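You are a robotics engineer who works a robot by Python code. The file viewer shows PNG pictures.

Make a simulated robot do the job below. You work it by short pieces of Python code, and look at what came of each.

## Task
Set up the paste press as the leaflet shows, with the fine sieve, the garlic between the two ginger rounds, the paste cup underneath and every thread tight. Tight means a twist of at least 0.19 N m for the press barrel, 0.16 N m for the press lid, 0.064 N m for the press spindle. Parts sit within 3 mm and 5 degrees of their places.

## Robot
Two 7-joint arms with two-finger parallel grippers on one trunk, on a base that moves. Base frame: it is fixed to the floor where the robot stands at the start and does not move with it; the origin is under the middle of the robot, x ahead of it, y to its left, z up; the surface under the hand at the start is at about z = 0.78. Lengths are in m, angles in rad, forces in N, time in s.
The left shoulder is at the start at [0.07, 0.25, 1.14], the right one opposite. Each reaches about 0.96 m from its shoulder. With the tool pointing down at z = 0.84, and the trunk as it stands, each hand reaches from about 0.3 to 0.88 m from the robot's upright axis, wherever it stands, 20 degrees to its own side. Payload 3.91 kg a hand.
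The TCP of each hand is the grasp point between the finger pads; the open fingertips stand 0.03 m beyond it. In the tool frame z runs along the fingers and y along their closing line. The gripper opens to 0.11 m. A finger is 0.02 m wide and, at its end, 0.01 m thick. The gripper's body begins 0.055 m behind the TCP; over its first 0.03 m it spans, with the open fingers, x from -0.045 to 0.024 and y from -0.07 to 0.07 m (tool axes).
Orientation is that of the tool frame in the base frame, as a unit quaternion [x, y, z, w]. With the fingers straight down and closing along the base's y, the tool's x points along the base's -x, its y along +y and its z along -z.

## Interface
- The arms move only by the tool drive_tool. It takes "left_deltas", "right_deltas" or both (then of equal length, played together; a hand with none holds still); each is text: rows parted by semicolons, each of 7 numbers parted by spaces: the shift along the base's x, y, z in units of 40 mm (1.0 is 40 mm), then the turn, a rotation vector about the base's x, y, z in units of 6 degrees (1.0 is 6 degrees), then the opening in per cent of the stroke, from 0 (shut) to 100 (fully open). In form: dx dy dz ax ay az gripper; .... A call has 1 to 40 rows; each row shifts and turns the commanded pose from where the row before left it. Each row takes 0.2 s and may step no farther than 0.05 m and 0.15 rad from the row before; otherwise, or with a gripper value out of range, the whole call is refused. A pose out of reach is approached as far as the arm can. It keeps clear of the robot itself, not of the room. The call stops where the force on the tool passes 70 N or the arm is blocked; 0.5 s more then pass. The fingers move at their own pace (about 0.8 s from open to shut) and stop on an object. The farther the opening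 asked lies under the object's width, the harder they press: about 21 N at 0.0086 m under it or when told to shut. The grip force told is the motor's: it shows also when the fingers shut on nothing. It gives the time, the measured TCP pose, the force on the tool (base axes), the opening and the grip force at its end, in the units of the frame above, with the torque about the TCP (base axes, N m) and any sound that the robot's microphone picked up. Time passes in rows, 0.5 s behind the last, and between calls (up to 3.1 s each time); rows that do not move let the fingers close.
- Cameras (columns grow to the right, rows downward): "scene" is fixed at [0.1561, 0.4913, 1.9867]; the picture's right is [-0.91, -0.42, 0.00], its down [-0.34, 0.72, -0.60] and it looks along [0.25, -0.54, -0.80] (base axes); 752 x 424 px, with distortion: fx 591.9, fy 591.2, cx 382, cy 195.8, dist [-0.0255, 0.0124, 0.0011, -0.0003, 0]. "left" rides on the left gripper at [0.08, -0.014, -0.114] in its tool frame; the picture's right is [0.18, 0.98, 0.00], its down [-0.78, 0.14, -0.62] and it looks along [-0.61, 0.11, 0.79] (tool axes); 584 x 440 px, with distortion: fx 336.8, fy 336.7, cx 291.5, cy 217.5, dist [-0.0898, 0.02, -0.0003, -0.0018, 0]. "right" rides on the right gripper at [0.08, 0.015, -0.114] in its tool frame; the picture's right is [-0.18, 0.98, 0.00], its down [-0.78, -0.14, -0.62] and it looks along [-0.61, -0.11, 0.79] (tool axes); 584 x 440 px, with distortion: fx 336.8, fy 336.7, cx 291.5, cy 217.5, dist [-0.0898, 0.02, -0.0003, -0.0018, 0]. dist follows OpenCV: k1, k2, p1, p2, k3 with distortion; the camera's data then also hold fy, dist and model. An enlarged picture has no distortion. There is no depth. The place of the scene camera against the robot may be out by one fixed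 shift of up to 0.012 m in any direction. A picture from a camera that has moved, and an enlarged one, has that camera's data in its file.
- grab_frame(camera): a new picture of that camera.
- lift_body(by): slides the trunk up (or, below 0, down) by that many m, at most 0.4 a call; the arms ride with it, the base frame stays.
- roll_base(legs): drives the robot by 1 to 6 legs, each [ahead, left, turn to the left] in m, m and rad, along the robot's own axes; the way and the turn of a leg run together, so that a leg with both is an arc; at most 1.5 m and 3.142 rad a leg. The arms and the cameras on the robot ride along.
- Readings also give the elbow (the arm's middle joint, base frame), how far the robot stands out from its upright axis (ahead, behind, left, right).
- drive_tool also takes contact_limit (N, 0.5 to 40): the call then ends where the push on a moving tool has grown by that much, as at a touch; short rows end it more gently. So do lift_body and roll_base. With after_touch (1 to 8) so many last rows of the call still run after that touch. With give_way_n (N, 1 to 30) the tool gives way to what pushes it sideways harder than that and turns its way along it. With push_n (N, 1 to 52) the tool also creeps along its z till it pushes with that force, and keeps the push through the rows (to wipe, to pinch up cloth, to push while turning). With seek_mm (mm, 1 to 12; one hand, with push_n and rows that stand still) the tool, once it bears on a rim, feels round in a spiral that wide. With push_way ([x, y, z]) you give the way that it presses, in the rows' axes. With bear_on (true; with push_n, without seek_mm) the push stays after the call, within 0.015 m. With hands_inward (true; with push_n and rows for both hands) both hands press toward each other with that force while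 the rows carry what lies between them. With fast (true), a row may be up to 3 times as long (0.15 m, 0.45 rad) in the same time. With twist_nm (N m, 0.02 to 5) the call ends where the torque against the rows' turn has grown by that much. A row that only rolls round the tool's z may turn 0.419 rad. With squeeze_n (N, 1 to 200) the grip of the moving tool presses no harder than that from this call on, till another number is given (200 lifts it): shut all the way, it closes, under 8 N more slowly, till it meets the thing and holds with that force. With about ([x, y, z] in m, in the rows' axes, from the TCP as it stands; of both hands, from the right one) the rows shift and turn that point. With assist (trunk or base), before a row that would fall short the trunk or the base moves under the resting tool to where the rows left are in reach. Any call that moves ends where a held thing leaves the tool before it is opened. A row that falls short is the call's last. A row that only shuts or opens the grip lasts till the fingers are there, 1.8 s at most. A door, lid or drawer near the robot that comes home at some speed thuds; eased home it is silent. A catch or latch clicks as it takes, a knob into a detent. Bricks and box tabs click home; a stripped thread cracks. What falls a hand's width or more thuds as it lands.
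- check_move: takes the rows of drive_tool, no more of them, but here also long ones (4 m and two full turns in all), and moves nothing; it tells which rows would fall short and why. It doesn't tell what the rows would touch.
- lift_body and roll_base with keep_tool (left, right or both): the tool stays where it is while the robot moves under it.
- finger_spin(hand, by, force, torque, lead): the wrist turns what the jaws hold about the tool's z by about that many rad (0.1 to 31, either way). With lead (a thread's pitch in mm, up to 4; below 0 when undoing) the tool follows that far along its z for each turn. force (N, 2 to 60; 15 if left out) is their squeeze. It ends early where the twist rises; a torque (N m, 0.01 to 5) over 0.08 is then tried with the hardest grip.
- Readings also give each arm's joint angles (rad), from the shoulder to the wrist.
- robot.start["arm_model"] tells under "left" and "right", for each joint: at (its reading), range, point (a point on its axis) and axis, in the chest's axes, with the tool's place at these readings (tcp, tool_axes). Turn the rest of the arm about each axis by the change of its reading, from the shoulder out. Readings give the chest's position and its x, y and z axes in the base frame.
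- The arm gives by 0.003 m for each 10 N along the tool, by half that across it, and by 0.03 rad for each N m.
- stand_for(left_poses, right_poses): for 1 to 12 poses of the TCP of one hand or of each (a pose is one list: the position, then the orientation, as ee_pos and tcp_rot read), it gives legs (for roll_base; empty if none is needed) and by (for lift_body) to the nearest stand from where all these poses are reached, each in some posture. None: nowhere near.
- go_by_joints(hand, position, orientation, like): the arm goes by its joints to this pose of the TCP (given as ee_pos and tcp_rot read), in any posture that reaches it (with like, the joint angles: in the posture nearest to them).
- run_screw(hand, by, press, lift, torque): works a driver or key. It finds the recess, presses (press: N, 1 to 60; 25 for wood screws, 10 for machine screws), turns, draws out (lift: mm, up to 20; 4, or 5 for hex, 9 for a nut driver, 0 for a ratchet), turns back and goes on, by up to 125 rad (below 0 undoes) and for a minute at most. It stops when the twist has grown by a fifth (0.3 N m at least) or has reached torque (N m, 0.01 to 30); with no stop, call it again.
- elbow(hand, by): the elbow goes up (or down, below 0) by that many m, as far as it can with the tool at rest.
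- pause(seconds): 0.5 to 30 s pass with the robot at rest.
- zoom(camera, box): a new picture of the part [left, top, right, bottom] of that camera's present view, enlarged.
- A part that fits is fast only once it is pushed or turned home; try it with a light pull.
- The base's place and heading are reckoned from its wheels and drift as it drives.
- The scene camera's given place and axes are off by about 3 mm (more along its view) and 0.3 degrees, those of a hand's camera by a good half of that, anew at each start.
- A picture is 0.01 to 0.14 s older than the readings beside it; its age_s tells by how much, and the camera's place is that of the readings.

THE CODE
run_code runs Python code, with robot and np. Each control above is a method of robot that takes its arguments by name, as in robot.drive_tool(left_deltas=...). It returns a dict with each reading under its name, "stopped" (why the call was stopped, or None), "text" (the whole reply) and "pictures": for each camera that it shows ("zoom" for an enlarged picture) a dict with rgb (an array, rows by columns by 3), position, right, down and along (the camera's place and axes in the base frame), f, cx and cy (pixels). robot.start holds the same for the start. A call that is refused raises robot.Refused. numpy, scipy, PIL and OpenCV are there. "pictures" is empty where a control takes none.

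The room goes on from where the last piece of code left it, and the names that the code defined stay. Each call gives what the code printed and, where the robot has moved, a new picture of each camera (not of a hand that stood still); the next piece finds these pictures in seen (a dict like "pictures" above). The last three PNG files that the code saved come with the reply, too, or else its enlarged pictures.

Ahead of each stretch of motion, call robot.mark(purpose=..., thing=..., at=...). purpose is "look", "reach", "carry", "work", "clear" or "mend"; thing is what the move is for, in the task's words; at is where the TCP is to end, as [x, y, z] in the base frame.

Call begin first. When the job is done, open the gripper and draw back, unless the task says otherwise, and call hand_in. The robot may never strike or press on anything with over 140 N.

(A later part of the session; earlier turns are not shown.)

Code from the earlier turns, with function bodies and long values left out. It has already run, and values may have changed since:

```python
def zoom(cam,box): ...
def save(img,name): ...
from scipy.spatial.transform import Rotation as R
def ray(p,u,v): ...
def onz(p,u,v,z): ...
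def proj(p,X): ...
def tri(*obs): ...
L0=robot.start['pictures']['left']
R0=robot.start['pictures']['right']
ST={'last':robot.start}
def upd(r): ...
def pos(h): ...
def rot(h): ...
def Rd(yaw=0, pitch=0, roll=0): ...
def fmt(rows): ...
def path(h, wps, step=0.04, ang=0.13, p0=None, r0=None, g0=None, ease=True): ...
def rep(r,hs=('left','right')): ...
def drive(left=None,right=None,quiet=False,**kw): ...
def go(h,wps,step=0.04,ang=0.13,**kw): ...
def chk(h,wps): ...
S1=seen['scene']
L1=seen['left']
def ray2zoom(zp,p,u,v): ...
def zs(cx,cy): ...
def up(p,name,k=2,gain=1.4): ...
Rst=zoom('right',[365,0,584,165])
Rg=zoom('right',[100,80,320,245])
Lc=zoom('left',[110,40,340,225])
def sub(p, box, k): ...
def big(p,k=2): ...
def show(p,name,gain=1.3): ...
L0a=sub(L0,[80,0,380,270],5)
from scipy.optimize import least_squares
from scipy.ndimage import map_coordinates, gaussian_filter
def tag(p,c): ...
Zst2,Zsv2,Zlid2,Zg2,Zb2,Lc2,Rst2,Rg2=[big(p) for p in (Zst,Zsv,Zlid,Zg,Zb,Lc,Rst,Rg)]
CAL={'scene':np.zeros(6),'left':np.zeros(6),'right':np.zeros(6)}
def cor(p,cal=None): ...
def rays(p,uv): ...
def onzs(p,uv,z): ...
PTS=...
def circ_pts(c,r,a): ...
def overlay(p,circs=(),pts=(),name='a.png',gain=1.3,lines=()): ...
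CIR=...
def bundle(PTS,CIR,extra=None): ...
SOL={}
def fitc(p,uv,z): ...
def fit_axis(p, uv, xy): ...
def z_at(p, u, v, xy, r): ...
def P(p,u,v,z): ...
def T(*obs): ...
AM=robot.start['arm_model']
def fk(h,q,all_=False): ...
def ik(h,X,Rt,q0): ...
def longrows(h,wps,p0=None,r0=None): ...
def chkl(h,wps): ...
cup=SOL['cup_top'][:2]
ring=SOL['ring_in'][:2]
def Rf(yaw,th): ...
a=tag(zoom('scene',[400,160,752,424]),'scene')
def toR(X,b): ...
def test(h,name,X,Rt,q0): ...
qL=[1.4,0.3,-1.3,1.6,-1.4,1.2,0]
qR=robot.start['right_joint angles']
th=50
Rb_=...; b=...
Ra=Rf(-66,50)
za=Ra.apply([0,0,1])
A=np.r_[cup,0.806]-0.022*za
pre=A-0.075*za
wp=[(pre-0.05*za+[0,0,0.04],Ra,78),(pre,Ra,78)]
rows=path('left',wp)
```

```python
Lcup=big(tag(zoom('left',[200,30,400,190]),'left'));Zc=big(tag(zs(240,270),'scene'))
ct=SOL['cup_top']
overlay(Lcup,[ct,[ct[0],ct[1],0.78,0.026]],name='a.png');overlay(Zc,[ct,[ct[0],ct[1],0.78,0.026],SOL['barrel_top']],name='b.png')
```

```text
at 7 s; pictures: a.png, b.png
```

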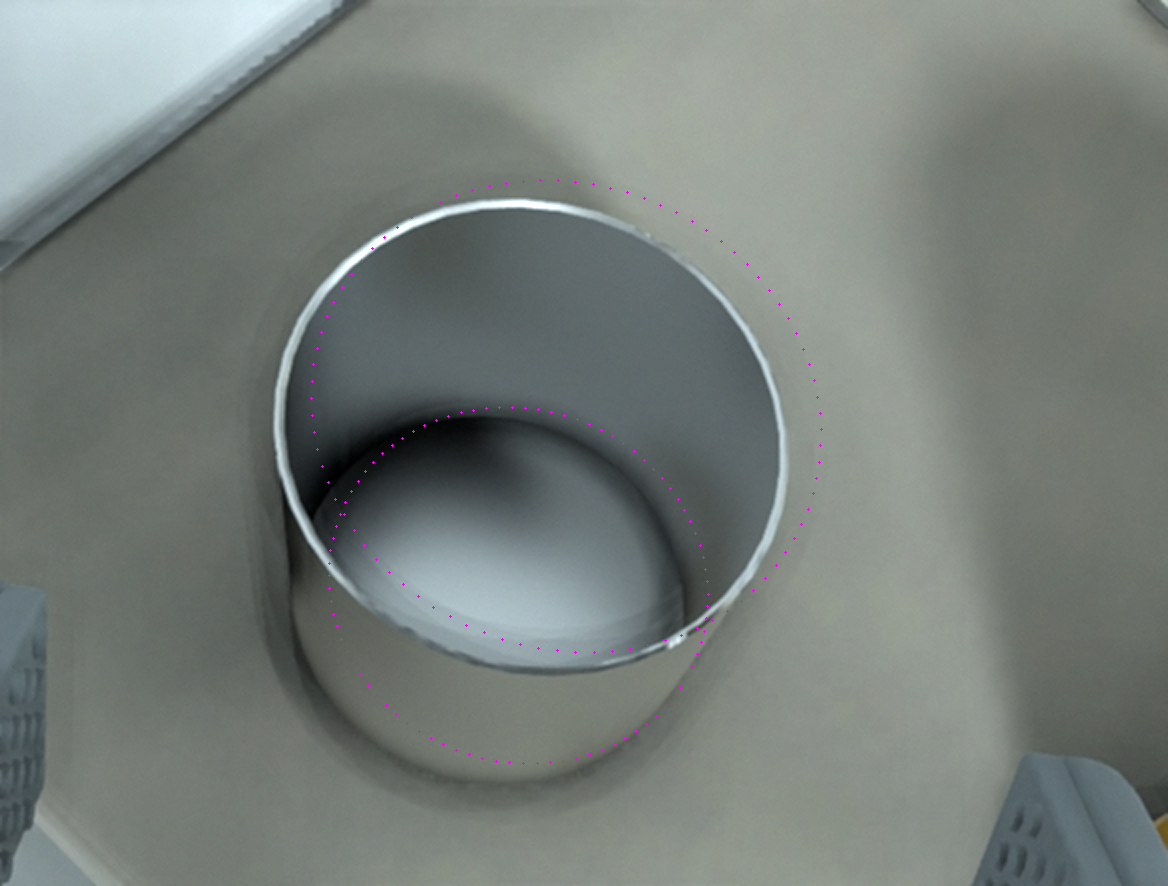

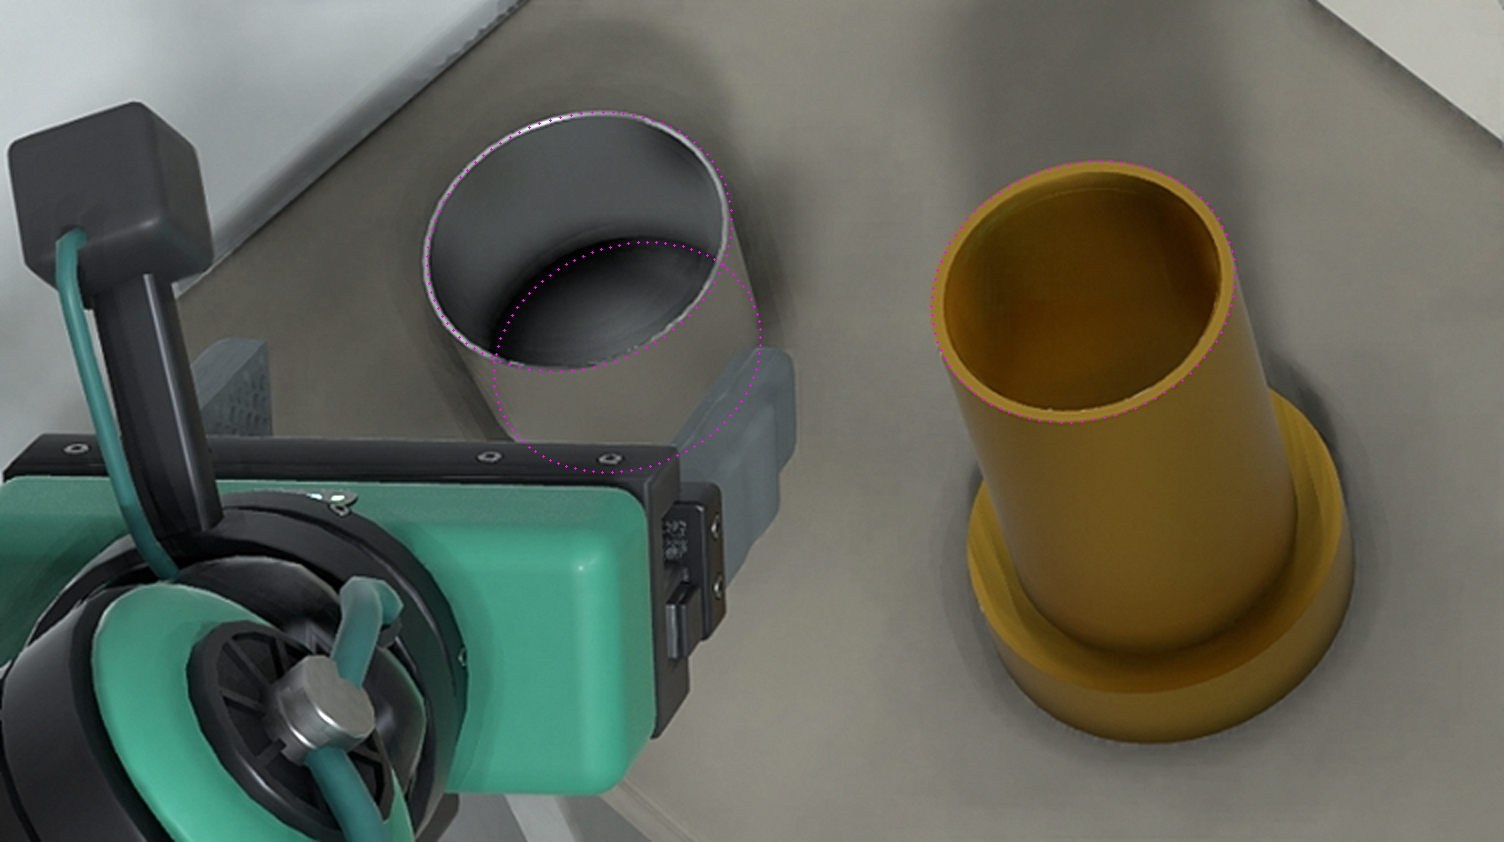

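```python
def snap(p,c,w=0.0012,n=48,arc=None,sign=0,thr=2.0,iters=2,sig=1.5):
    # edge points of a level circle c=(x,y,z,r) in picture p
    q=cor(p);im=gaussian_filter(p['rgb'].astype(float),(sig,sig,0));H,W=im.shape[:2];c=np.array(c,float)
    for it in range(iters):
        a=np.linspace(0,2*np.pi,n,endpoint=False) if arc is None else np.radians(np.linspace(arc[0],arc[1],n))
        ds=np.linspace(-w,w,41);out=[]
        for t in a:
            X=np.stack([c[0]+(c[3]+ds)*np.cos(t),c[1]+(c[3]+ds)*np.sin(t),np.full(41,c[2])],1);uv=proj(q,X)
            if uv.min()<1 or uv[:,0].max()>W-2 or uv[:,1].max()>H-2: continue
            pr=np.stack([map_coordinates(im[...,k],[uv[:,1],uv[:,0]],order=1) for k in range(3)],1)
            g=np.gradient(pr,axis=0);gm=np.linalg.norm(g,axis=1) if sign==0 else sign*g.sum(1)
            i=np.argmax(gm)
            if 1<i<39 and gm[i]>thr*0.1: out.append(uv[i])
        out=np.array(out)
        for k in range(3):
            X=onzs(q,out,c[2]);o=least_squares(lambda x:np.linalg.norm(X[:,:2]-x[:2],axis=1)-x[2],[c[0],c[1],c[3]],loss='cauchy',f_scale=0.0002)
            keep=np.abs(o.fun)<max(0.0002,2.5*np.median(np.abs(o.fun)));out=out[keep]
        c=np.array([o.x[0],o.x[1],c[2],o.x[2]]);w*=0.7
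    return out,c
m=[(274,425),(515,198),(788,450),(555,675),(370,240),(700,268)]
uv1,c1=snap(Lcup,fitc(Lcup,m,0.824),w=0.0007,sign=-1);print(c1,len(uv1))
m2=[(423,262),(605,111),(729,205),(555,370)]
uv2,c2=snap(Zc,fitc(Zc,m2,0.824),w=0.0007,sign=-1);print(c2,len(uv2))
uv3,c3=snap(Lc2,fitc(Lc2,CIR['cup_top'][0][1],0.824),w=0.001,sign=-1);print(c3,len(uv3))
CIR['cup_top']=[(Lcup,uv1),(Zc,uv2),(Lc2,uv3),(L0a,[(1086,1275),(1175,1208),(1264,1265)])]
L2=tag(seen['left'],'left');L2b=sub(L2,[440,80,584,300],5);show(L2b,'a.png')
Lf=sub(L2,[100,110,480,300],4);show(Lf,'b.png')
bundle(PTS,CIR)
```

```text
[0.7867 0.0192 0.824  0.0288] 29
[0.7854 0.0149 0.824  0.029 ] 38
[0.785  0.0144 0.824  0.0293] 37
scene [ -4.8829   4.8884 -11.808 ] [-0.0823 -0.1416  0.1056]
left [ 0.1805 -0.8632  0.1273] [0.0382 0.0212 0.1081]
right [ 1.9987 -1.1715 -0.3589] [0.0143 0.0534 0.0811]
coarse [ 0.5153 -0.1911  0.8038] [np.float64(0.27), np.float64(0.19), np.float64(0.09)]
sp_top [ 0.5009 -0.2469  0.8872] [np.float64(0.57), np.float64(0.7), np.float64(0.31)]
bA [ 0.5025 -0.0807  0.7874] [np.float64(0.17), np.float64(0.15)]
bB [ 0.5789 -0.1003  0.7874] [np.float64(0.0), np.float64(0.0)]
bC [ 0.4577 -0.2555  0.7874] [np.float64(1.53), np.float64(0.57)]
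bD [ 0.5347 -0.2739  0.7884] [np.float64(0.74), np.float64(0.64)]
lf1 [ 0.6088 -0.0962  0.7925] [np.float64(0.31), np.float64(0.22), np.float64(0.11)]
lf2 [ 0.5888 -0.1731  0.7926] [np.float64(0.15), np.float64(0.33), np.float64(0.13)]
pist [ 0.5457 -0.0341  0.8071] [np.float64(0.12), np.float64(0.11)]
garlic [ 0.4798 -0.6102  0.8197] [np.float64(0.58), np.float64(0.77)]
pl1 [ 0.5347 -0.5922  0.7898] [np.float64(0.19), np.float64(0.2)]
pl2 [ 0.4596 -0.5739  0.7885] [np.float64(0.39), np.float64(0.37)]
wheel [ 0.5763 -0.6865  0.8148] [np.float64(0.22), np.float64(0.21)]
fine [ 0.5326 -0.121   0.8047] [np.float64(0.48), np.float64(0.44)]
barrel_top [0.6616 0.0134 0.8866 0.0273] [np.float64(0.12), np.float64(0.5), np.float64(0.31)]
cup_top [0.7852 0.0167 0.8227 0.0292] [np.float64(0.09), np.float64(0.15), np.float64(0.27), np.float64(0.27)]
ring_in [ 0.3938 -0.3479  0.8878  0.021 ] [np.float64(0.08), np.float64(0.4)]
at 7 s; pictures: a.png, b.png
```

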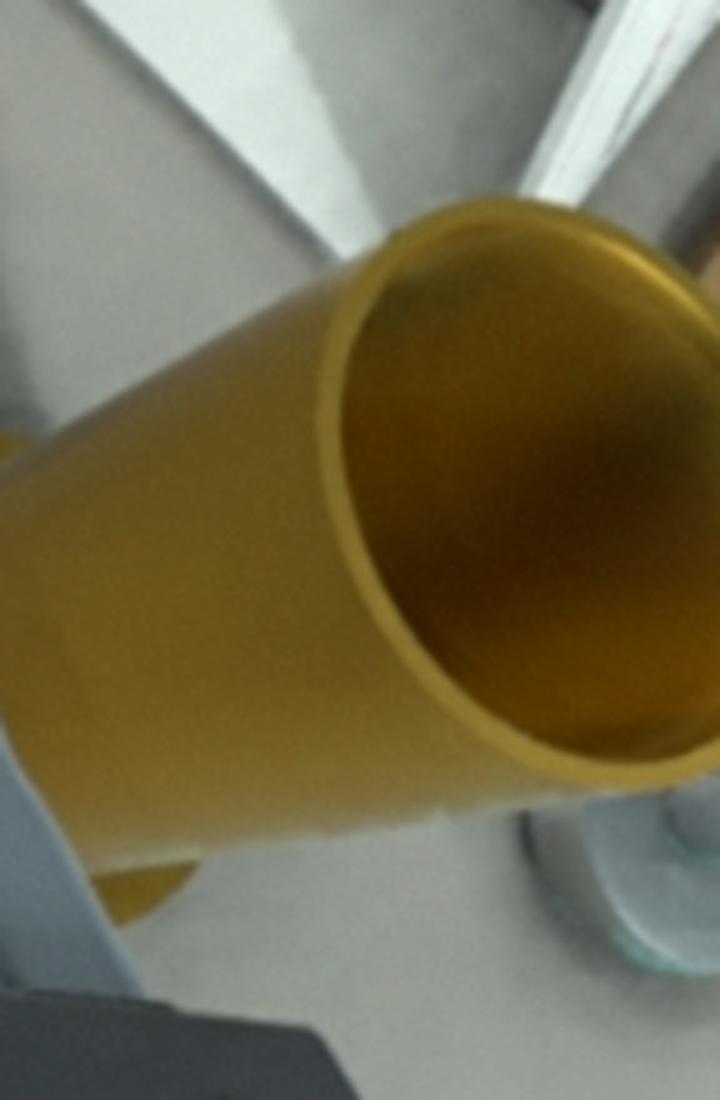

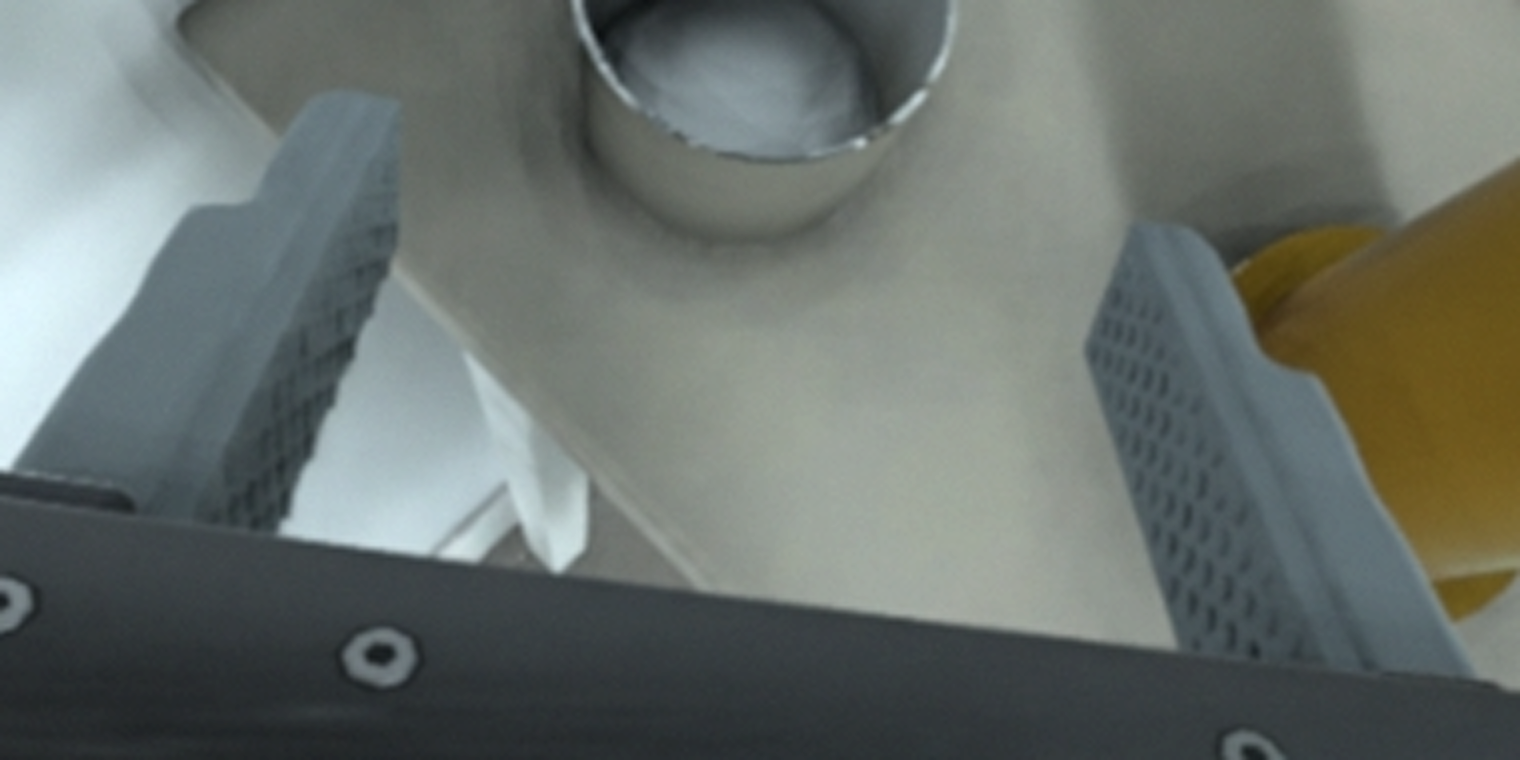

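```python
def tool_of(p):
    # tool pose from the nominal camera pose of picture p
    m=MOUNT[p['cam']];A=np.stack([p['right'],p['down'],p['along']],1);U,_,Vt=np.linalg.svd(A);A=U@Vt
    Rt=A@m[1].T;return np.array(p['position'])-Rt@m[0],Rt
MOUNT={}
for h,p in (('left',L0),('right',R0)):
    Rt=R.from_quat(robot.start[h+'_tcp_rot']).as_matrix();A=np.stack([p['right'],p['down'],p['along']],1)
    U,_,Vt=np.linalg.svd(Rt.T@A);MOUNT[h]=(Rt.T@(np.array(p['position'])-robot.start[h+'_ee_pos']),U@Vt);print(h,MOUNT[h])
print(tool_of(L2),pos('left'),rot('left').as_matrix())
def intool(p,cal=None):
    t,Rt=tool_of(p);q=cor(p,cal)
    q['position']=Rt.T@(q['position']-t)
    for k in ('right','down','along'): q[k]=Rt.T@q[k]
    return q
print(onzs(intool(Lf),[(400,100),(400,240),(1132,224),(1086,347)],0.03))
print(onzs(intool(Lc2),[(360,450),(366,612)],0.03))
print(onzs(intool(Rg2),[(412,488),(486,650)],0.03),onzs(intool(Rst2),[(196,714)],0.03))
```

```text
left (array([ 0.0788, -0.0131, -0.1131]), array([[ 0.1799, -0.7746, -0.6063],
       [ 0.9837,  0.1418,  0.1107],
       [ 0.0003, -0.6163,  0.7875]]))
right (array([ 0.0801,  0.0134, -0.1138]), array([[-0.1804, -0.7749, -0.6058],
       [ 0.9836, -0.1413, -0.1122],
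       [ 0.0014, -0.6161,  0.7876]]))
(array([0.7552, 0.0836, 0.8715]), array([[ 0.2603, -0.9142,  0.3105],
       [-0.5917, -0.4052, -0.697 ],
       [ 0.763 , -0.0023, -0.6464]])) [0.754  0.083  0.8691] [[ 0.2622 -0.9128  0.3132]
 [-0.592  -0.4085 -0.6947]
 [ 0.7621 -0.0033 -0.6475]]
[[ 0.0095 -0.0426  0.03  ]
 [-0.0089 -0.0422  0.03  ]
 [ 0.0091  0.0447  0.03  ]
 [-0.0092  0.0449  0.03  ]]
[[ 0.0093 -0.054   0.03  ]
 [-0.0089 -0.0541  0.03  ]]
[[ 0.0106 -0.0558  0.03  ]
 [-0.0085 -0.0558  0.03  ]] [[0.0107 0.0555 0.03  ]]
at 7 s; pictures: none, as the robot has not moved
```

```python
cup=SOL['cup_top'][:2]
A=np.r_[cup,0.805]-0.021*za
robot.mark(purpose='reach',thing='paste cup',at=list(A))
rows=path('left',[(A,Ra,76)],step=0.022)+[[0]*6+[0]]
r=drive(left=rows,squeeze_n=15);print(A)
```

```text
stopped: None | clock 9.8
 left pos [0.7799, 0.03, 0.8194] ypr [113.9   50.27   0.04] F [-0.4, 0.4, 1.5] T [0.01, 0.02, 0.02] w 0.0563 grip 13.5
   q [1.197, 0.382, -1.421, 1.07, -1.293, 0.677, -0.791] elbow [0.4258, 0.3813, 1.0082]
[0.7787 0.0314 0.8185]
at 10 s; pictures: scene, left
```

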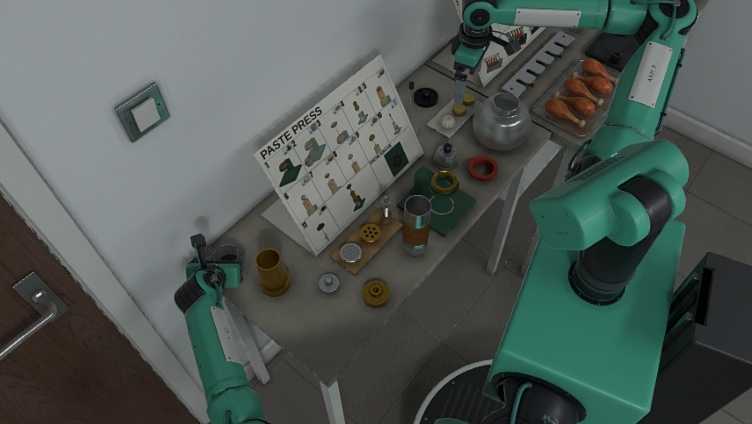

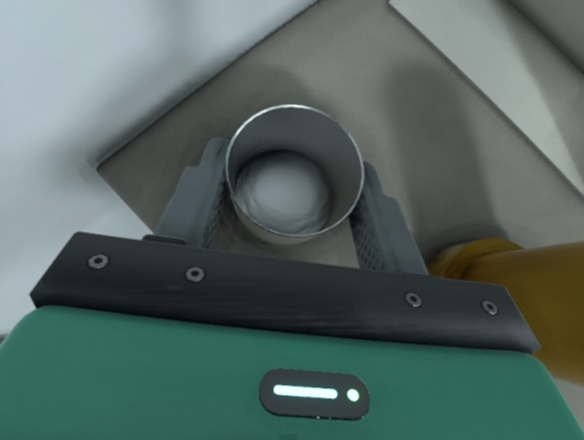

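```python
Lheld0=big(tag(zoom('left',[195,90,395,250]),'left'))
GRASP_CUP=(pos('left'),rot('left'))
rows=path('left',[([0.768,0.06,0.89],Ra,0),([0.735,0.10,0.94],Ra,0),([0.50,0.27,0.96],Rf(-35,50),0)])
print(robot.check_move(left_deltas=fmt(rows))['text'])
robot.mark(purpose='carry',thing='paste cup',at=[0.378,-0.341,0.832])
r=drive(left=rows)
if r['stopped'] is None and r['left_gripper_width']>0.05:
    r=upd(robot.roll_base(legs=[[-0.08,-0.228,-0.244]]));print(r['text'])
```

```text
every row is in reach
stopped: None | clock 12.9
 left pos [0.4997, 0.272, 0.9593] ypr [144.83  49.97  -0.21] F [0.7, -1.6, -0.2] T [0.01, -0.01, 0.03] w 0.0563 grip 14.0
   q [1.295, 1.419, -1.484, 2.361, -2.159, 0.668, 0.562] elbow [0.1477, 0.6451, 1.1195]
clock: 15.1
left_ee_pos: [0.4418, -0.08, 0.9597]
left_tcp_rot: [0.825, -0.376, 0.384, 0.175]
left_wrist_force: [-1.0, 0.4, -0.7]
left_ft_torque: [0.01, -0.01, 0.0]
left_gripper_width: 0.0563
left_finger_force: 13.8
left_joint angles: [1.297, 1.419, -1.484, 2.36, -2.15, 0.67, 0.559]
left_elbow: [0.1894, 0.3662, 1.1222]
right_ee_pos: [0.1686, -0.8281, 1.0683]
right_tcp_rot: [0.123, 0.992, 0.001, 0.0]
right_wrist_force: [-0.1, -0.4, -0.6]
right_ft_torque: [0.01, -0.04, -0.01]
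right_gripper_width: 0.1099
right_finger_force: 0.0
right_joint angles: [0.232, 1.866, -0.124, 1.986, 1.881, -1.559, 0.36]
right_elbow: [-0.2053, -0.8478, 1.2598]
trunk travel left (down, up): [-0.578, 0.362]
robot x, y, heading: [-0.1081, -0.2173, -0.249]
stands out: [0.546, 0.29, 0.714, 0.713]
chest position: [-0.1064, -0.2206, 1.1415]
chest axes: [[0.9694, -0.2454, -0.0019], [0.2454, 0.9694, 0.0011], [0.0016, -0.0015, 1.0]]
at 15 s; pictures: scene, right, left, 068_zoom.png
```

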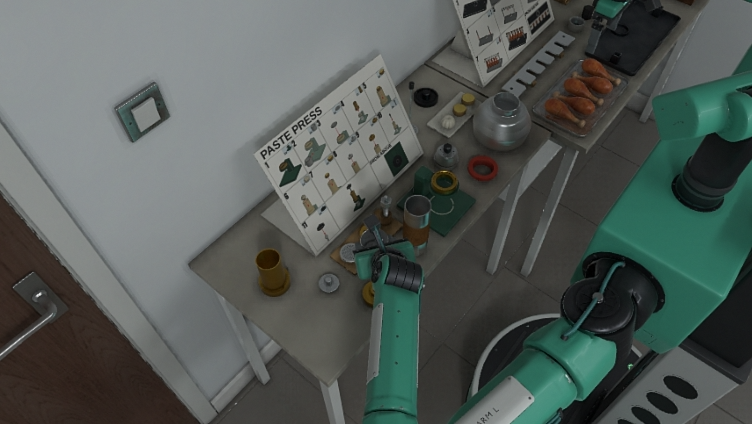

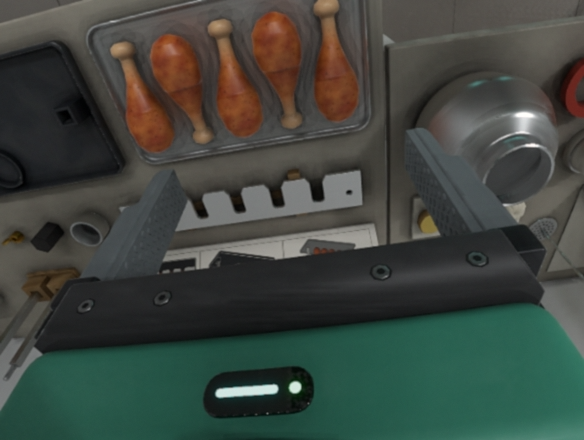

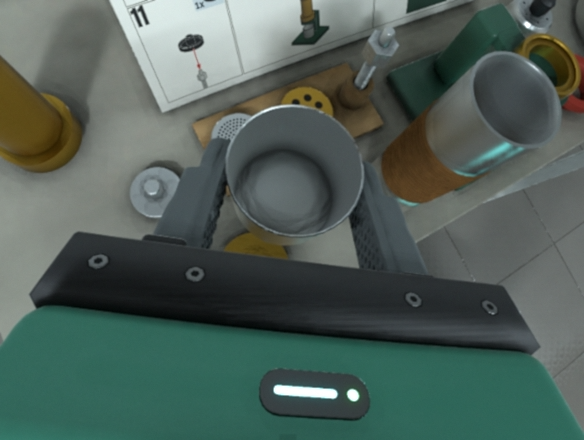

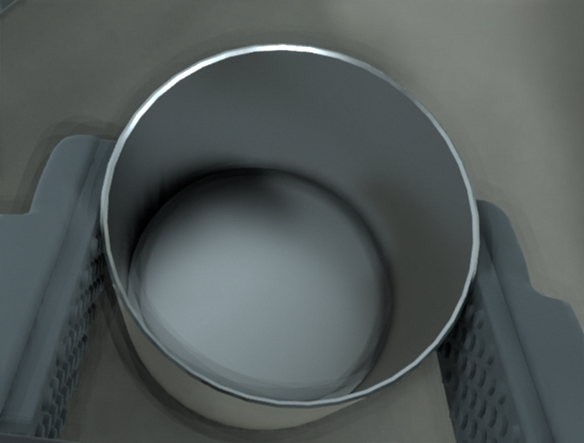

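```python
print({a:b for a,b in seen['scene'].items() if a!='rgb'})
L3a=big(tag(zoom('left',[110,20,370,230]),'left'));L3b=big(tag(zoom('left',[330,0,584,190]),'left'));R3=big(tag(zoom('right',[320,20,584,270]),'right'))
overlay(L3a,pts=[SOL[k] for k in ('lf1','lf2','bB','pist','coarse','bD')],name='a.png',gain=1.1)
overlay(L3b,circs=[SOL['ring_in']],pts=[SOL[k] for k in ('sp_top','bC','bD')],name='b.png',gain=1.2)
overlay(R3,pts=[SOL[k] for k in ('garlic','pl1','pl2')],name='c.png',gain=1.3)
```

```text
{'position': array([0.1561, 0.4913, 1.9867]), 'right': array([-0.9058, -0.4237,  0.    ]), 'down': array([-0.3387,  0.7242, -0.6007]), 'along': array([ 0.2545, -0.5441, -0.7995]), 'f': 591.9, 'cx': 382.0, 'cy': 195.8, 'fy': 591.2, 'dist': array([-0.0255,  0.0124,  0.0011, -0.0003,  0.    ]), 'model': 'radial', 'age_s': 0.096}
at 15 s; pictures: a.png, b.png, c.png
```

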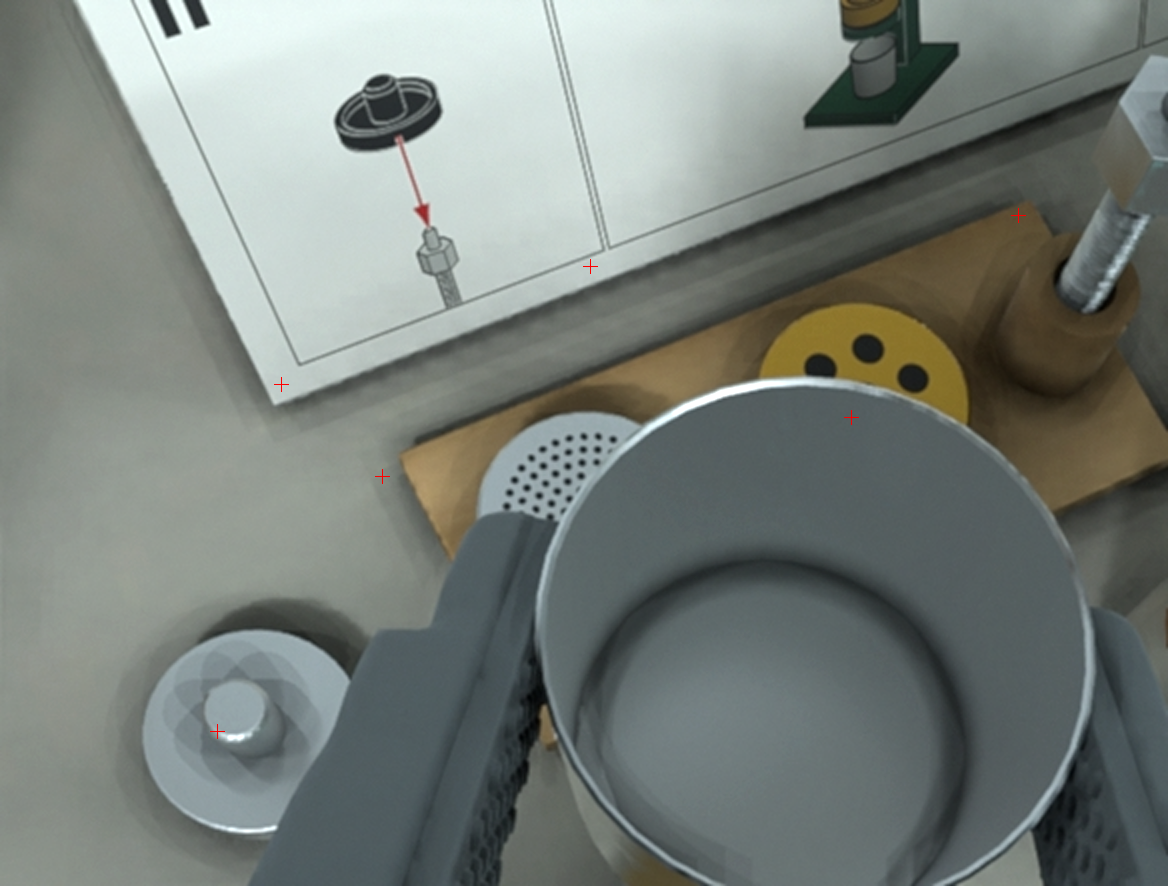

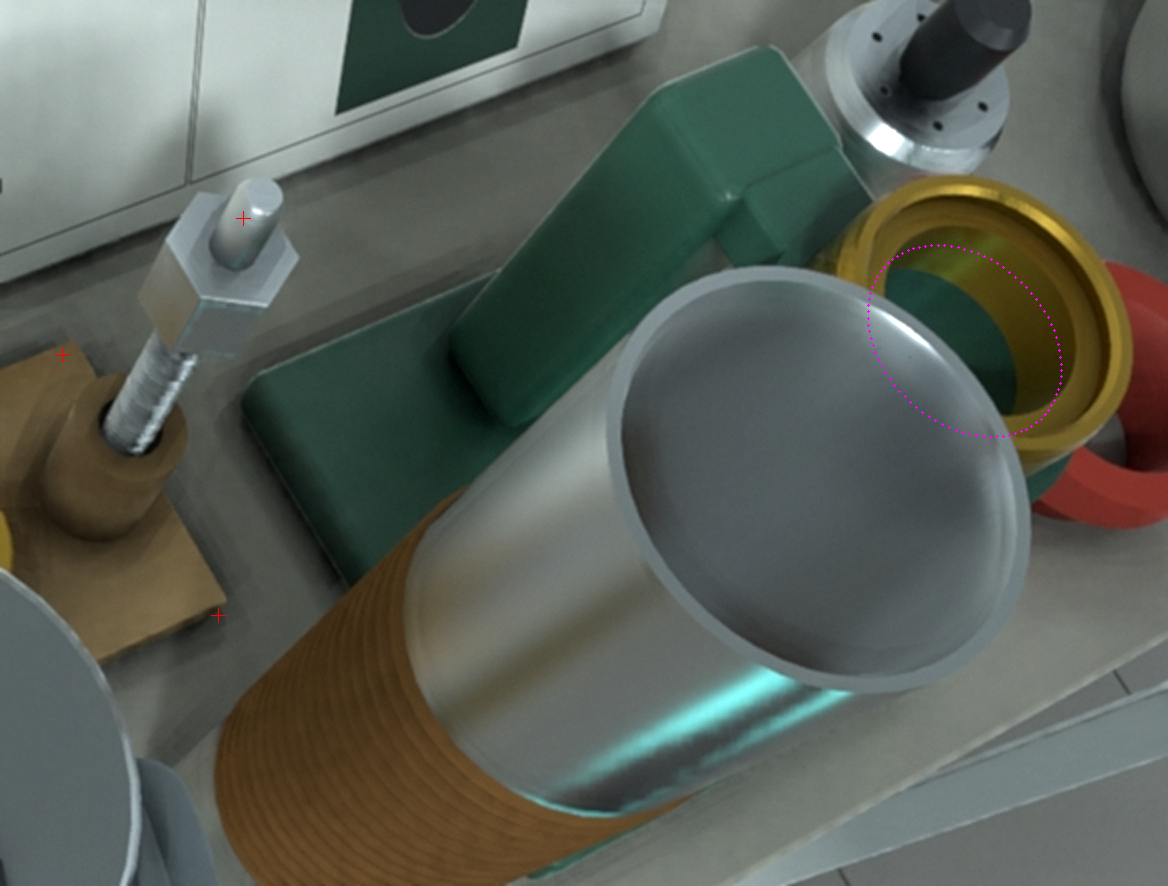

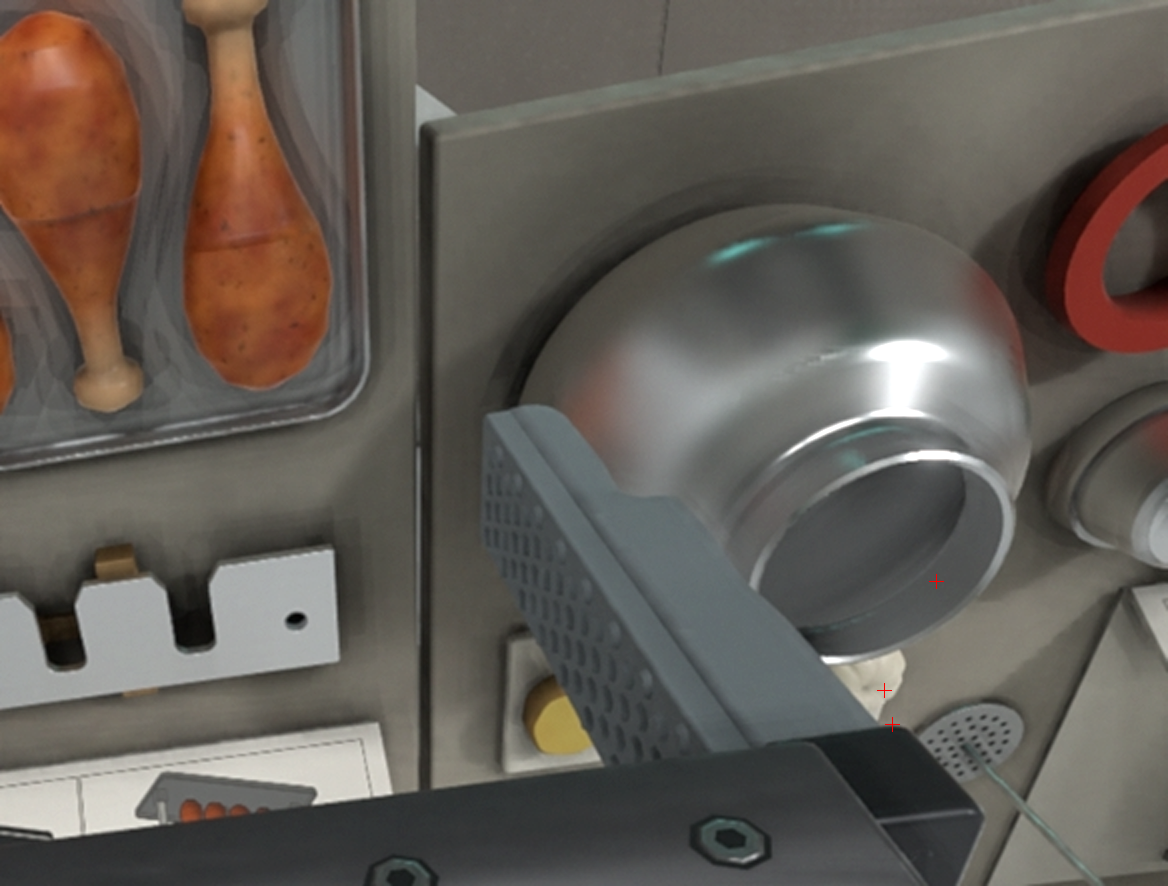

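```python
for p in (L0,L1,Lc,L0a,R0,Rst,Rg,Lc2,Rst2,Rg2,Lcup,L2,L2b,Lf,Lheld0): p['ep']=0
MOUNT['left']=(np.array([0.08,-0.0145,-0.114]),None);MOUNT['right']=(np.array([0.08,0.0145,-0.114]),None)
for h,s in (('left',1),('right',-1)):
    al=np.array([-0.606,0.1105*s,0.7877]);al/=np.linalg.norm(al);rg=np.array([0.1105*s,0.606,0]);rg/=np.linalg.norm(rg);dn=np.cross(al,rg)
    MOUNT[h]=(MOUNT[h][0],np.stack([rg,dn,al],1))
CAL['ep']=np.zeros(6)
def pid(p): return (p['cam'],)+tuple(np.round(p['position'],4))
def cor(p,cal=None):
    cal=cal or CAL;c=cal[p['cam']]
    if '_A' not in p:
        U,_,Vt=np.linalg.svd(np.stack([p['right'],p['down'],p['along']],1));p['_A']=U@Vt;p['_id']=pid(p)
    A=p['_A']
    if p['_id'] in cal: c=c+cal[p['_id']]
    q=dict(p);o=np.array(p['position'])+A@c[:3];B=A@R.from_rotvec(c[3:]).as_matrix()
    if p.get('ep',1)==0:
        e=cal['ep'];E=R.from_rotvec(e[3:]).as_matrix();c0=np.array([0.5,-0.25,0.8]);o=c0+E@(o-c0)+e[:3];B=E@B
    q['position']=o;q['right'],q['down'],q['along']=B.T
    return q
def intool(p,cal=None):
    c=(cal or CAL)[p['cam']];o,A=MOUNT[p['cam']];q=dict(p);q['position']=o+A@c[:3]
    q['right'],q['down'],q['along']=(A@R.from_rotvec(c[3:]).as_matrix()).T;return q
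TIPS=[(Lf,[(400,100),(400,240),(1132,224),(1086,347)],[(.0092,-.0433),(-.0092,-.0433),(.0092,.0433),(-.0092,.0433)]),
      (Rg2,[(412,488),(486,650)],[(.0092,-.055),(-.0092,-.055)]),(R3,[(485,415),(482,543)],[(.0092,.055),(-.0092,.055)])]
def bundle(PTS,CIR,extra=None,only=None):
    names=list(PTS);cn=list(CIR)
    ids=sorted({pid(o[0]) for v in list(PTS.values())+list(CIR.values()) for o in v if o[0]['cam']!='scene'})
    keys=['scene','left','right','ep']+ids
    x0=[CAL.get(k,np.zeros(6)) for k in keys]
    for n in names: x0.append(SOL[n] if n in SOL else tri(*[(cor(p),u,v) for p,u,v in PTS[n]])[0])
    for n in cn: x0.append(SOL[n] if n in SOL else np.r_[tri(*[(cor(p),*np.mean(uv,0)) for p,uv in CIR[n]])[0],0.025])
    x0=np.concatenate(x0);o0=6*len(keys)
    def unpack(x):
        cal={k:x[6*i:6*i+6] for i,k in enumerate(keys)}
        s={n:x[o0+3*i:o0+3+3*i] for i,n in enumerate(names)};o=o0+3*len(names)
        s.update({n:x[o+4*i:o+4*i+4] for i,n in enumerate(cn)});return cal,s
    memo={}
    def f(x,detail=False):
        cal,s=unpack(x);res=[];det={}
        def cc(p):
            k=(id(p),cal[p['cam']].tobytes(),cal['ep'].tobytes() if p.get('ep',1)==0 else 0,cal[pid(p)].tobytes() if p['cam']!='scene' else 0)
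            if k not in memo:
                if len(memo)>5000: memo.clear()
                memo[k]=cor(p,cal)
            return memo[k]
        res+=list(cal['scene'][:3]/0.012)+list(cal['scene'][3:]/0.007)+list(cal['ep']/[0.02,0.02,0.0005,0.001,0.001,0.03])
        for k in ('left','right'): res+=list(cal[k][:3]/0.0015)+list(cal[k][3:]/0.0025)
        for k in ids: res+=list(cal[k][:3]/0.0005)+list(cal[k][3:]/0.0015)
        for p,uv,xy in TIPS: res+=list(((onzs(intool(p,cal),uv,0.03)[:,:2]-xy)/[0.0012,0.0005]).ravel())
        for n in names:
            for p,u,v in PTS[n]:
                q=cc(p);D=np.linalg.norm(s[n]-q['position']);e=(proj(q,s[n])[0]-[u,v])/q['f']*D
                res+=list(e/0.0004)
                if detail: det.setdefault(n,[]).append(round(float(np.linalg.norm(e))*1000,2))
        for n in cn:
            for p,uv in CIR[n]:
                X=onzs(cc(p),uv,s[n][2]);e=np.linalg.norm(X[:,:2]-s[n][:2],axis=1)-s[n][3]
                res+=list(e/0.0003*min(1,np.sqrt(6/len(e))))
                if detail: det.setdefault(n,[]).append(round(float(np.sqrt(np.mean(e**2)))*1000,2))
        if extra: res+=list(extra(s,cal))
        return det if detail else np.array(res)
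    o=least_squares(f,x0,loss='soft_l1',x_scale=0.001,max_nfev=12)
    cal,s=unpack(o.x);CAL.update(cal);SOL.update(s);det=f(o.x,True)
    for k in cal: print(k if isinstance(k,str) else (k[0],np.array(k[1:])),(cal[k][:3]*1000).round(1),np.degrees(cal[k][3:]).round(2))
    for n in s:
        if only is None or n in only: print(n,s[n],det[n])
PTS['lf1'].append((L3a,300,364));PTS['lf2'].append((L3a,607,249));PTS['bB'].append((L3a,401,456));PTS['pist'].append((L3a,236,709))
PTS['bD'].append((L3a,1030,201));PTS['bC']=[(Zsv2,1232,328),(L3b,227,601)];PTS['sp_top'].append((L3b,263,197))
PTS['ppd']=[(Rg2,992,530),(R3,969,748)]
CIR['tumb']=[(Zst2,[(320,490),(475,358),(642,490),(485,618)]),(L3b,[(606,430),(775,265),(1031,535),(885,693)])]
CIR['ring_in'].append((L3b,[(950,222),(1076,345),(1020,414),(893,250)]))
import time;t=time.time();bundle(PTS,CIR);print(time.time()-t)
```

```text
scene [ -5.    4.8 -11.7] [-0.07 -0.14  0.11]
left [-0.2 -0.1 -0.6] [0.03 0.   0.07]
right [ 1.3 -1.  -0. ] [0.02 0.07 0.06]
ep [-0.3  0.  -0. ] [-0.01  0.01  0.  ]
('left', array([ 0.416 , -0.0891,  1.2164])) [ 0.  -0.1  0. ] [0.02 0.01 0.01]
('left', array([ 0.4306, -0.0424,  1.0943])) [-2.2  3.3 -0.8] [-0.07 -0.07 -0.04]
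('left', array([0.5493, 0.1172, 1.1949])) [ 0.4 -0.3  0.3] [ 0.02  0.03 -0.  ]
('left', array([0.7526, 0.1211, 1.0047])) [ 0.4 -0.7 -0.2] [0.02 0.01 0.  ]
('right', array([ 0.0944, -0.7945,  1.1821])) [ 0.2 -0.3 -0.1] [ 0.02  0.02 -0.02]
('right', array([ 0.3387, -0.5081,  1.1818])) [ 0.3  0.1 -0.1] [-0.01  0.01  0.01]
coarse [ 0.5152 -0.1916  0.804 ] [0.34, 0.12, 0.19]
sp_top [ 0.5007 -0.2474  0.8874] [0.19, 0.34, 0.28, 0.38]
bA [ 0.5025 -0.0812  0.7874] [0.32, 0.24]
bB [ 0.5791 -0.1011  0.7875] [0.36, 0.17, 0.29]
bC [ 0.4586 -0.2554  0.7876] [0.77, 1.35]
bD [ 0.5346 -0.2741  0.7882] [0.46, 0.86, 0.27]
lf1 [ 0.609  -0.0969  0.7925] [0.56, 0.25, 0.28, 0.2]
lf2 [ 0.5886 -0.1736  0.7928] [0.38, 0.66, 0.21, 0.25]
pist [ 0.5459 -0.0347  0.807 ] [0.14, 0.15, 0.32]
garlic [ 0.4799 -0.6104  0.8198] [0.47, 0.86]
pl1 [ 0.5347 -0.5925  0.7899] [0.14, 0.2]
pl2 [ 0.4596 -0.5742  0.7886] [0.43, 0.36]
wheel [ 0.5764 -0.6867  0.8149] [0.3, 0.21]
fine [ 0.5327 -0.1215  0.8047] [0.61, 0.45]
ppd [ 0.5738 -0.555   0.7824] [0.3, 0.18]
barrel_top [0.6617 0.0132 0.8868 0.0273] [0.13, 0.5, 0.27]
cup_top [0.7853 0.0165 0.8228 0.0292] [0.11, 0.17, 0.25, 0.18]
ring_in [ 0.3939 -0.3483  0.888   0.0211] [0.14, 0.52, 0.25]
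tumb [ 0.4064 -0.2051  0.9605  0.0286] [0.77, 0.49]
1.7363290786743164
at 15 s; pictures: none, as the robot has not moved
```

```python
import inspect
_ls=least_squares
def least_squares(f,x0,**kw):
    if kw.get('max_nfev')==12:
        return _ls(f,x0,method='lm',x_scale=0.001,max_nfev=6000)
    return _ls(f,x0,**kw)
t=time.time();bundle(PTS,CIR);print(time.time()-t)
```

```text
scene [-5.6  1.1 -7.6] [-0.09 -0.05  0.09]
left [ 0.1 -0.6  1.6] [0.05 0.02 0.05]
right [ 1.  -0.8  1.9] [0.04 0.03 0.08]
ep [-0.  -5.3  0. ] [ 0.01  0.02 -0.04]
('left', array([ 0.416 , -0.0891,  1.2164])) [-0.2  0.1 -0.4] [ 0.03 -0.01 -0.  ]
('left', array([ 0.4306, -0.0424,  1.0943])) [-0.   0.2  0.1] [-0.05 -0.04  0.02]
('left', array([0.5493, 0.1172, 1.1949])) [-0.1 -0.4  0.3] [ 0.03  0.04 -0.  ]
('left', array([0.7526, 0.1211, 1.0047])) [-0.2 -0.2 -0.1] [ 0.03 -0.03 -0.01]
('right', array([ 0.0944, -0.7945,  1.1821])) [-0.   0.2  0. ] [-0.04 -0.02  0.04]
('right', array([ 0.3387, -0.5081,  1.1818])) [ 0.3 -0.1 -0.1] [0.05 0.04 0.  ]
coarse [ 0.5163 -0.197   0.8021] [0.21, 0.04, 0.14]
sp_top [ 0.5019 -0.2529  0.8855] [0.33, 0.39, 0.36, 0.31]
bA [ 0.5035 -0.0865  0.7856] [0.24, 0.2]
bB [ 0.5802 -0.1063  0.7855] [0.16, 0.16, 0.28]
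bC [ 0.4587 -0.2572  0.7904] [0.84, 0.73]
bD [ 0.5357 -0.2797  0.7863] [0.75, 0.65, 0.29]
lf1 [ 0.61   -0.102   0.7907] [0.4, 0.3, 0.19, 0.33]
lf2 [ 0.5898 -0.179   0.7908] [0.26, 0.53, 0.24, 0.13]
pist [ 0.5468 -0.0397  0.8056] [0.14, 0.08, 0.1]
garlic [ 0.4806 -0.6162  0.8182] [0.63, 0.59]
pl1 [ 0.5354 -0.5982  0.7881] [0.12, 0.11]
pl2 [ 0.4603 -0.5798  0.7869] [0.45, 0.4]
wheel [ 0.5769 -0.6925  0.8131] [0.35, 0.35]
fine [ 0.5338 -0.127   0.8025] [0.49, 0.43]
ppd [ 0.5711 -0.5599  0.7855] [0.11, 0.09]
barrel_top [0.6627 0.0079 0.8852 0.0273] [0.16, 0.43, 0.28]
cup_top [0.786  0.0112 0.8214 0.0291] [0.07, 0.15, 0.23, 0.15]
ring_in [ 0.3949 -0.3539  0.8862  0.0211] [0.14, 0.44, 0.29]
tumb [ 0.4072 -0.2129  0.9561  0.029 ] [0.09, 0.13]
1.3557469844818115
at 15 s; pictures: none, as the robot has not moved
```

```python
ring=SOL['ring_in'][:2].copy()
print('white',fit_axis(Zst2,[(680,377),(626,430),(640,526),(772,592),(905,480),(868,402)],ring),fit_axis(Rst2,[(336,2),(309,110),(340,200),(414,234),(612,50),(570,145)],ring))
def held_circle(p,uv,r,up_t,guess):
    # centre (tool frame) of a circle of radius r whose normal is up_t (tool frame)
    q=intool(p);d=rays(q,uv);o=q['position']
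    def f(c):
        X=o+d*(((c-o)@up_t)/(d@up_t))[:,None];return np.linalg.norm(X-c,axis=1)-r
    s=_ls(f,guess,x_scale=0.001);return s.x,np.abs(s.fun).max()
upt=Rf(0,50).inv().apply([0,0,1])
c0=np.array([0.014,0,0.01])
ch,e=held_circle(L3a,[(535,620),(810,377),(1096,660),(1033,830),(690,885),(640,428),(970,427)],0.0291,upt,c0);print(ch,e,Rf(0,50).apply(ch))
ch0,e=held_circle(Lheld0,[(203,430),(565,87),(958,465),(600,815),(330,172),(830,205)],0.0291,upt,c0);print(ch0,e,Rf(0,50).apply(ch0))
Rb=Rf(-27,50);hb=np.array([np.cos(np.radians(-27)),np.sin(np.radians(-27)),0])
B=np.r_[ring,0.792+0.0435]-Rb.apply(ch);print(B)
wp=[([0.345,-0.12,0.955],Rf(-40,50),0),([0.298,-0.21,0.925],Rf(-32,50),0),(B-0.095*hb+[0,0,0.03],Rb,0),(B-0.075*hb+[0,0,0.007],Rb,0)]
rows=path('left',wp,step=0.035);print(wp[-1][0],len(rows),robot.check_move(left_deltas=fmt(rows))['text'])
print(chkl('left',wp+[(B,Rb,0)]))
```

```text
white (array([0.7912, 0.0299]), np.float64(0.0005)) (array([0.7942, 0.03  ]), np.float64(0.0003))
[0.012  0.0002 0.0091] 0.00019051766738586995 [ 0.0146 -0.0002  0.0034]
[0.0111 0.0002 0.0107] 0.0005121513289788639 [ 0.0153 -0.0002  0.0016]
[ 0.3819 -0.3471  0.8321]
[ 0.3151 -0.3131  0.8391] 12 left hand would fall short: row 3, 4, 5, 6, 7 (row 3: joint 4 at its end (1 is at the shoulder); short by 0.029 m and 0.052 rad; another posture of the arm reaches the last pose; with assist the robot looks for a place from which the rows are in reach)
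left hand would fall short: row 1, 2, 3, 4, 5 (row 1: joint 4 at its end (1 is at the shoulder); short by 0.054 m and 0.087 rad; another posture of the arm reaches the last pose; with assist the robot looks for a place from which the rows are in reach)
at 15 s; pictures: scene
```

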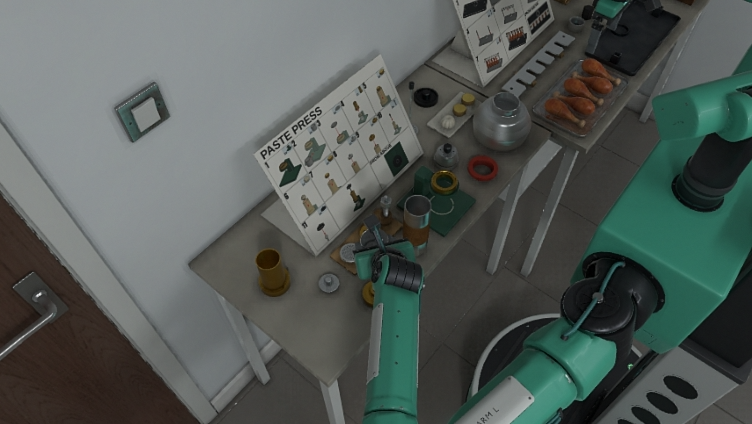

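```python
def fk(h,q,all_=False):
    m=AM[h];Rm=np.eye(3);t=np.zeros(3);pts=[]
    for i in range(7):
        a=np.array(m['axis'][i]);a=a/np.linalg.norm(a);p=np.array(m['point'][i])
        pts.append(Rm@p+t)
        Ri=R.from_rotvec(a*(q[i]-m['at'][i])).as_matrix()
        t=t+Rm@(p-Ri@p);Rm=Rm@Ri
    c=np.array(ST['last']['chest position']);C=np.array(ST['last']['chest axes']).T
    X=C@(Rm@np.array(m['tcp'])+t)+c;O=C@Rm@np.array(m['tool_axes']).T
    return (X,O,[C@p+c for p in pts]) if all_ else (X,O)
q=list(ST['last']['left_joint angles']);X,O,pp=fk('left',q,True);print(X,pos('left'),pp[1],pp[5],np.linalg.norm(pp[5]-pp[1]),np.linalg.norm(X-pp[5]))
q[3]=2.47;X,O,pp=fk('left',q,True);print(np.linalg.norm(pp[5]-pp[1]))
SH=pp[1]
def wd(X,Rt): return np.linalg.norm(np.array(X)-0.19*Rt.apply([0,0,1])-SH).round(3)
end=[(B-0.085*hb+[0,0,0.06],Rb,0),(B-0.075*hb+[0,0,0.007],Rb,0)]
cands={'over':[([0.425,-0.13,1.02],Rf(-52,50),0),([0.39,-0.25,1.025],Rf(-45,50),0),([0.335,-0.32,0.99],Rf(-33,50),0)]+end,
'low':[([0.37,-0.12,0.875],Rf(-60,50),0),([0.315,-0.21,0.85],Rf(-55,50),0),([0.305,-0.29,0.845],Rf(-38,50),0),end[1]]}
for k,wp in cands.items():
    rows=path('left',wp,step=0.035);print(k,[wd(w[0],w[1]) for w in wp],len(rows),robot.check_move(left_deltas=fmt(rows+longrows('left',[(B,Rb,0)],wp[-1][0],Rb)))['text'])
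```

```text
[ 0.44   -0.0764  0.96  ] [ 0.4418 -0.08    0.9597] [0.0199 0.0077 1.1417] [0.3448 0.034  1.0819] 0.3314430110085203 0.19000225349569078
0.29285783587327796
over [np.float64(0.316), np.float64(0.309), np.float64(0.316), np.float64(0.321), np.float64(0.353)] 15 every row is in reach
low [np.float64(0.313), np.float64(0.288), np.float64(0.321), np.float64(0.353)] 12 left hand would fall short: row 9, 10, 11, 12, 13 (row 9: joint 4, 5 at its end (1 is at the shoulder); short by 0.03 m and 0.105 rad; another posture of the arm reaches the last pose; with assist the robot looks for a place from which the rows are in reach)
at 15 s; pictures: scene
```

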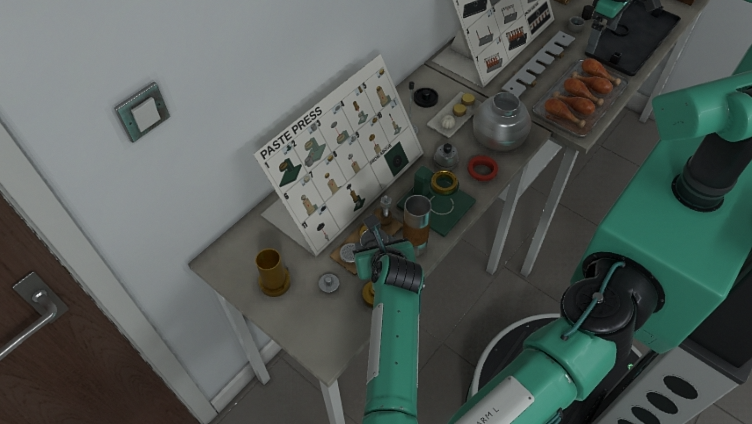

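```python
wp=[([0.425,-0.13,1.02],Rf(-52,50),0),([0.39,-0.25,1.025],Rf(-45,50),0),([0.33,-0.32,0.99],Rf(-32,50),0)]+end
rows=path('left',wp,step=0.033);t=robot.check_move(left_deltas=fmt(rows))['text'];print(t)
if 'every row' in t:
    robot.mark(purpose='carry',thing='paste cup',at=list(B))
    r=drive(left=rows)
```

```text
every row is in reach
stopped: None | clock 18.6
 left pos [0.3157, -0.3105, 0.8392] ypr [152.95  50.02   0.02] F [0.4, 0.5, -0.2] T [0.01, -0.03, -0.04] w 0.0566 grip 12.9
   q [1.468, 0.298, -2.121, 2.3, -2.871, 1.58, 2.04] elbow [0.418, 0.0125, 1.0954]
at 19 s; pictures: scene, left
```

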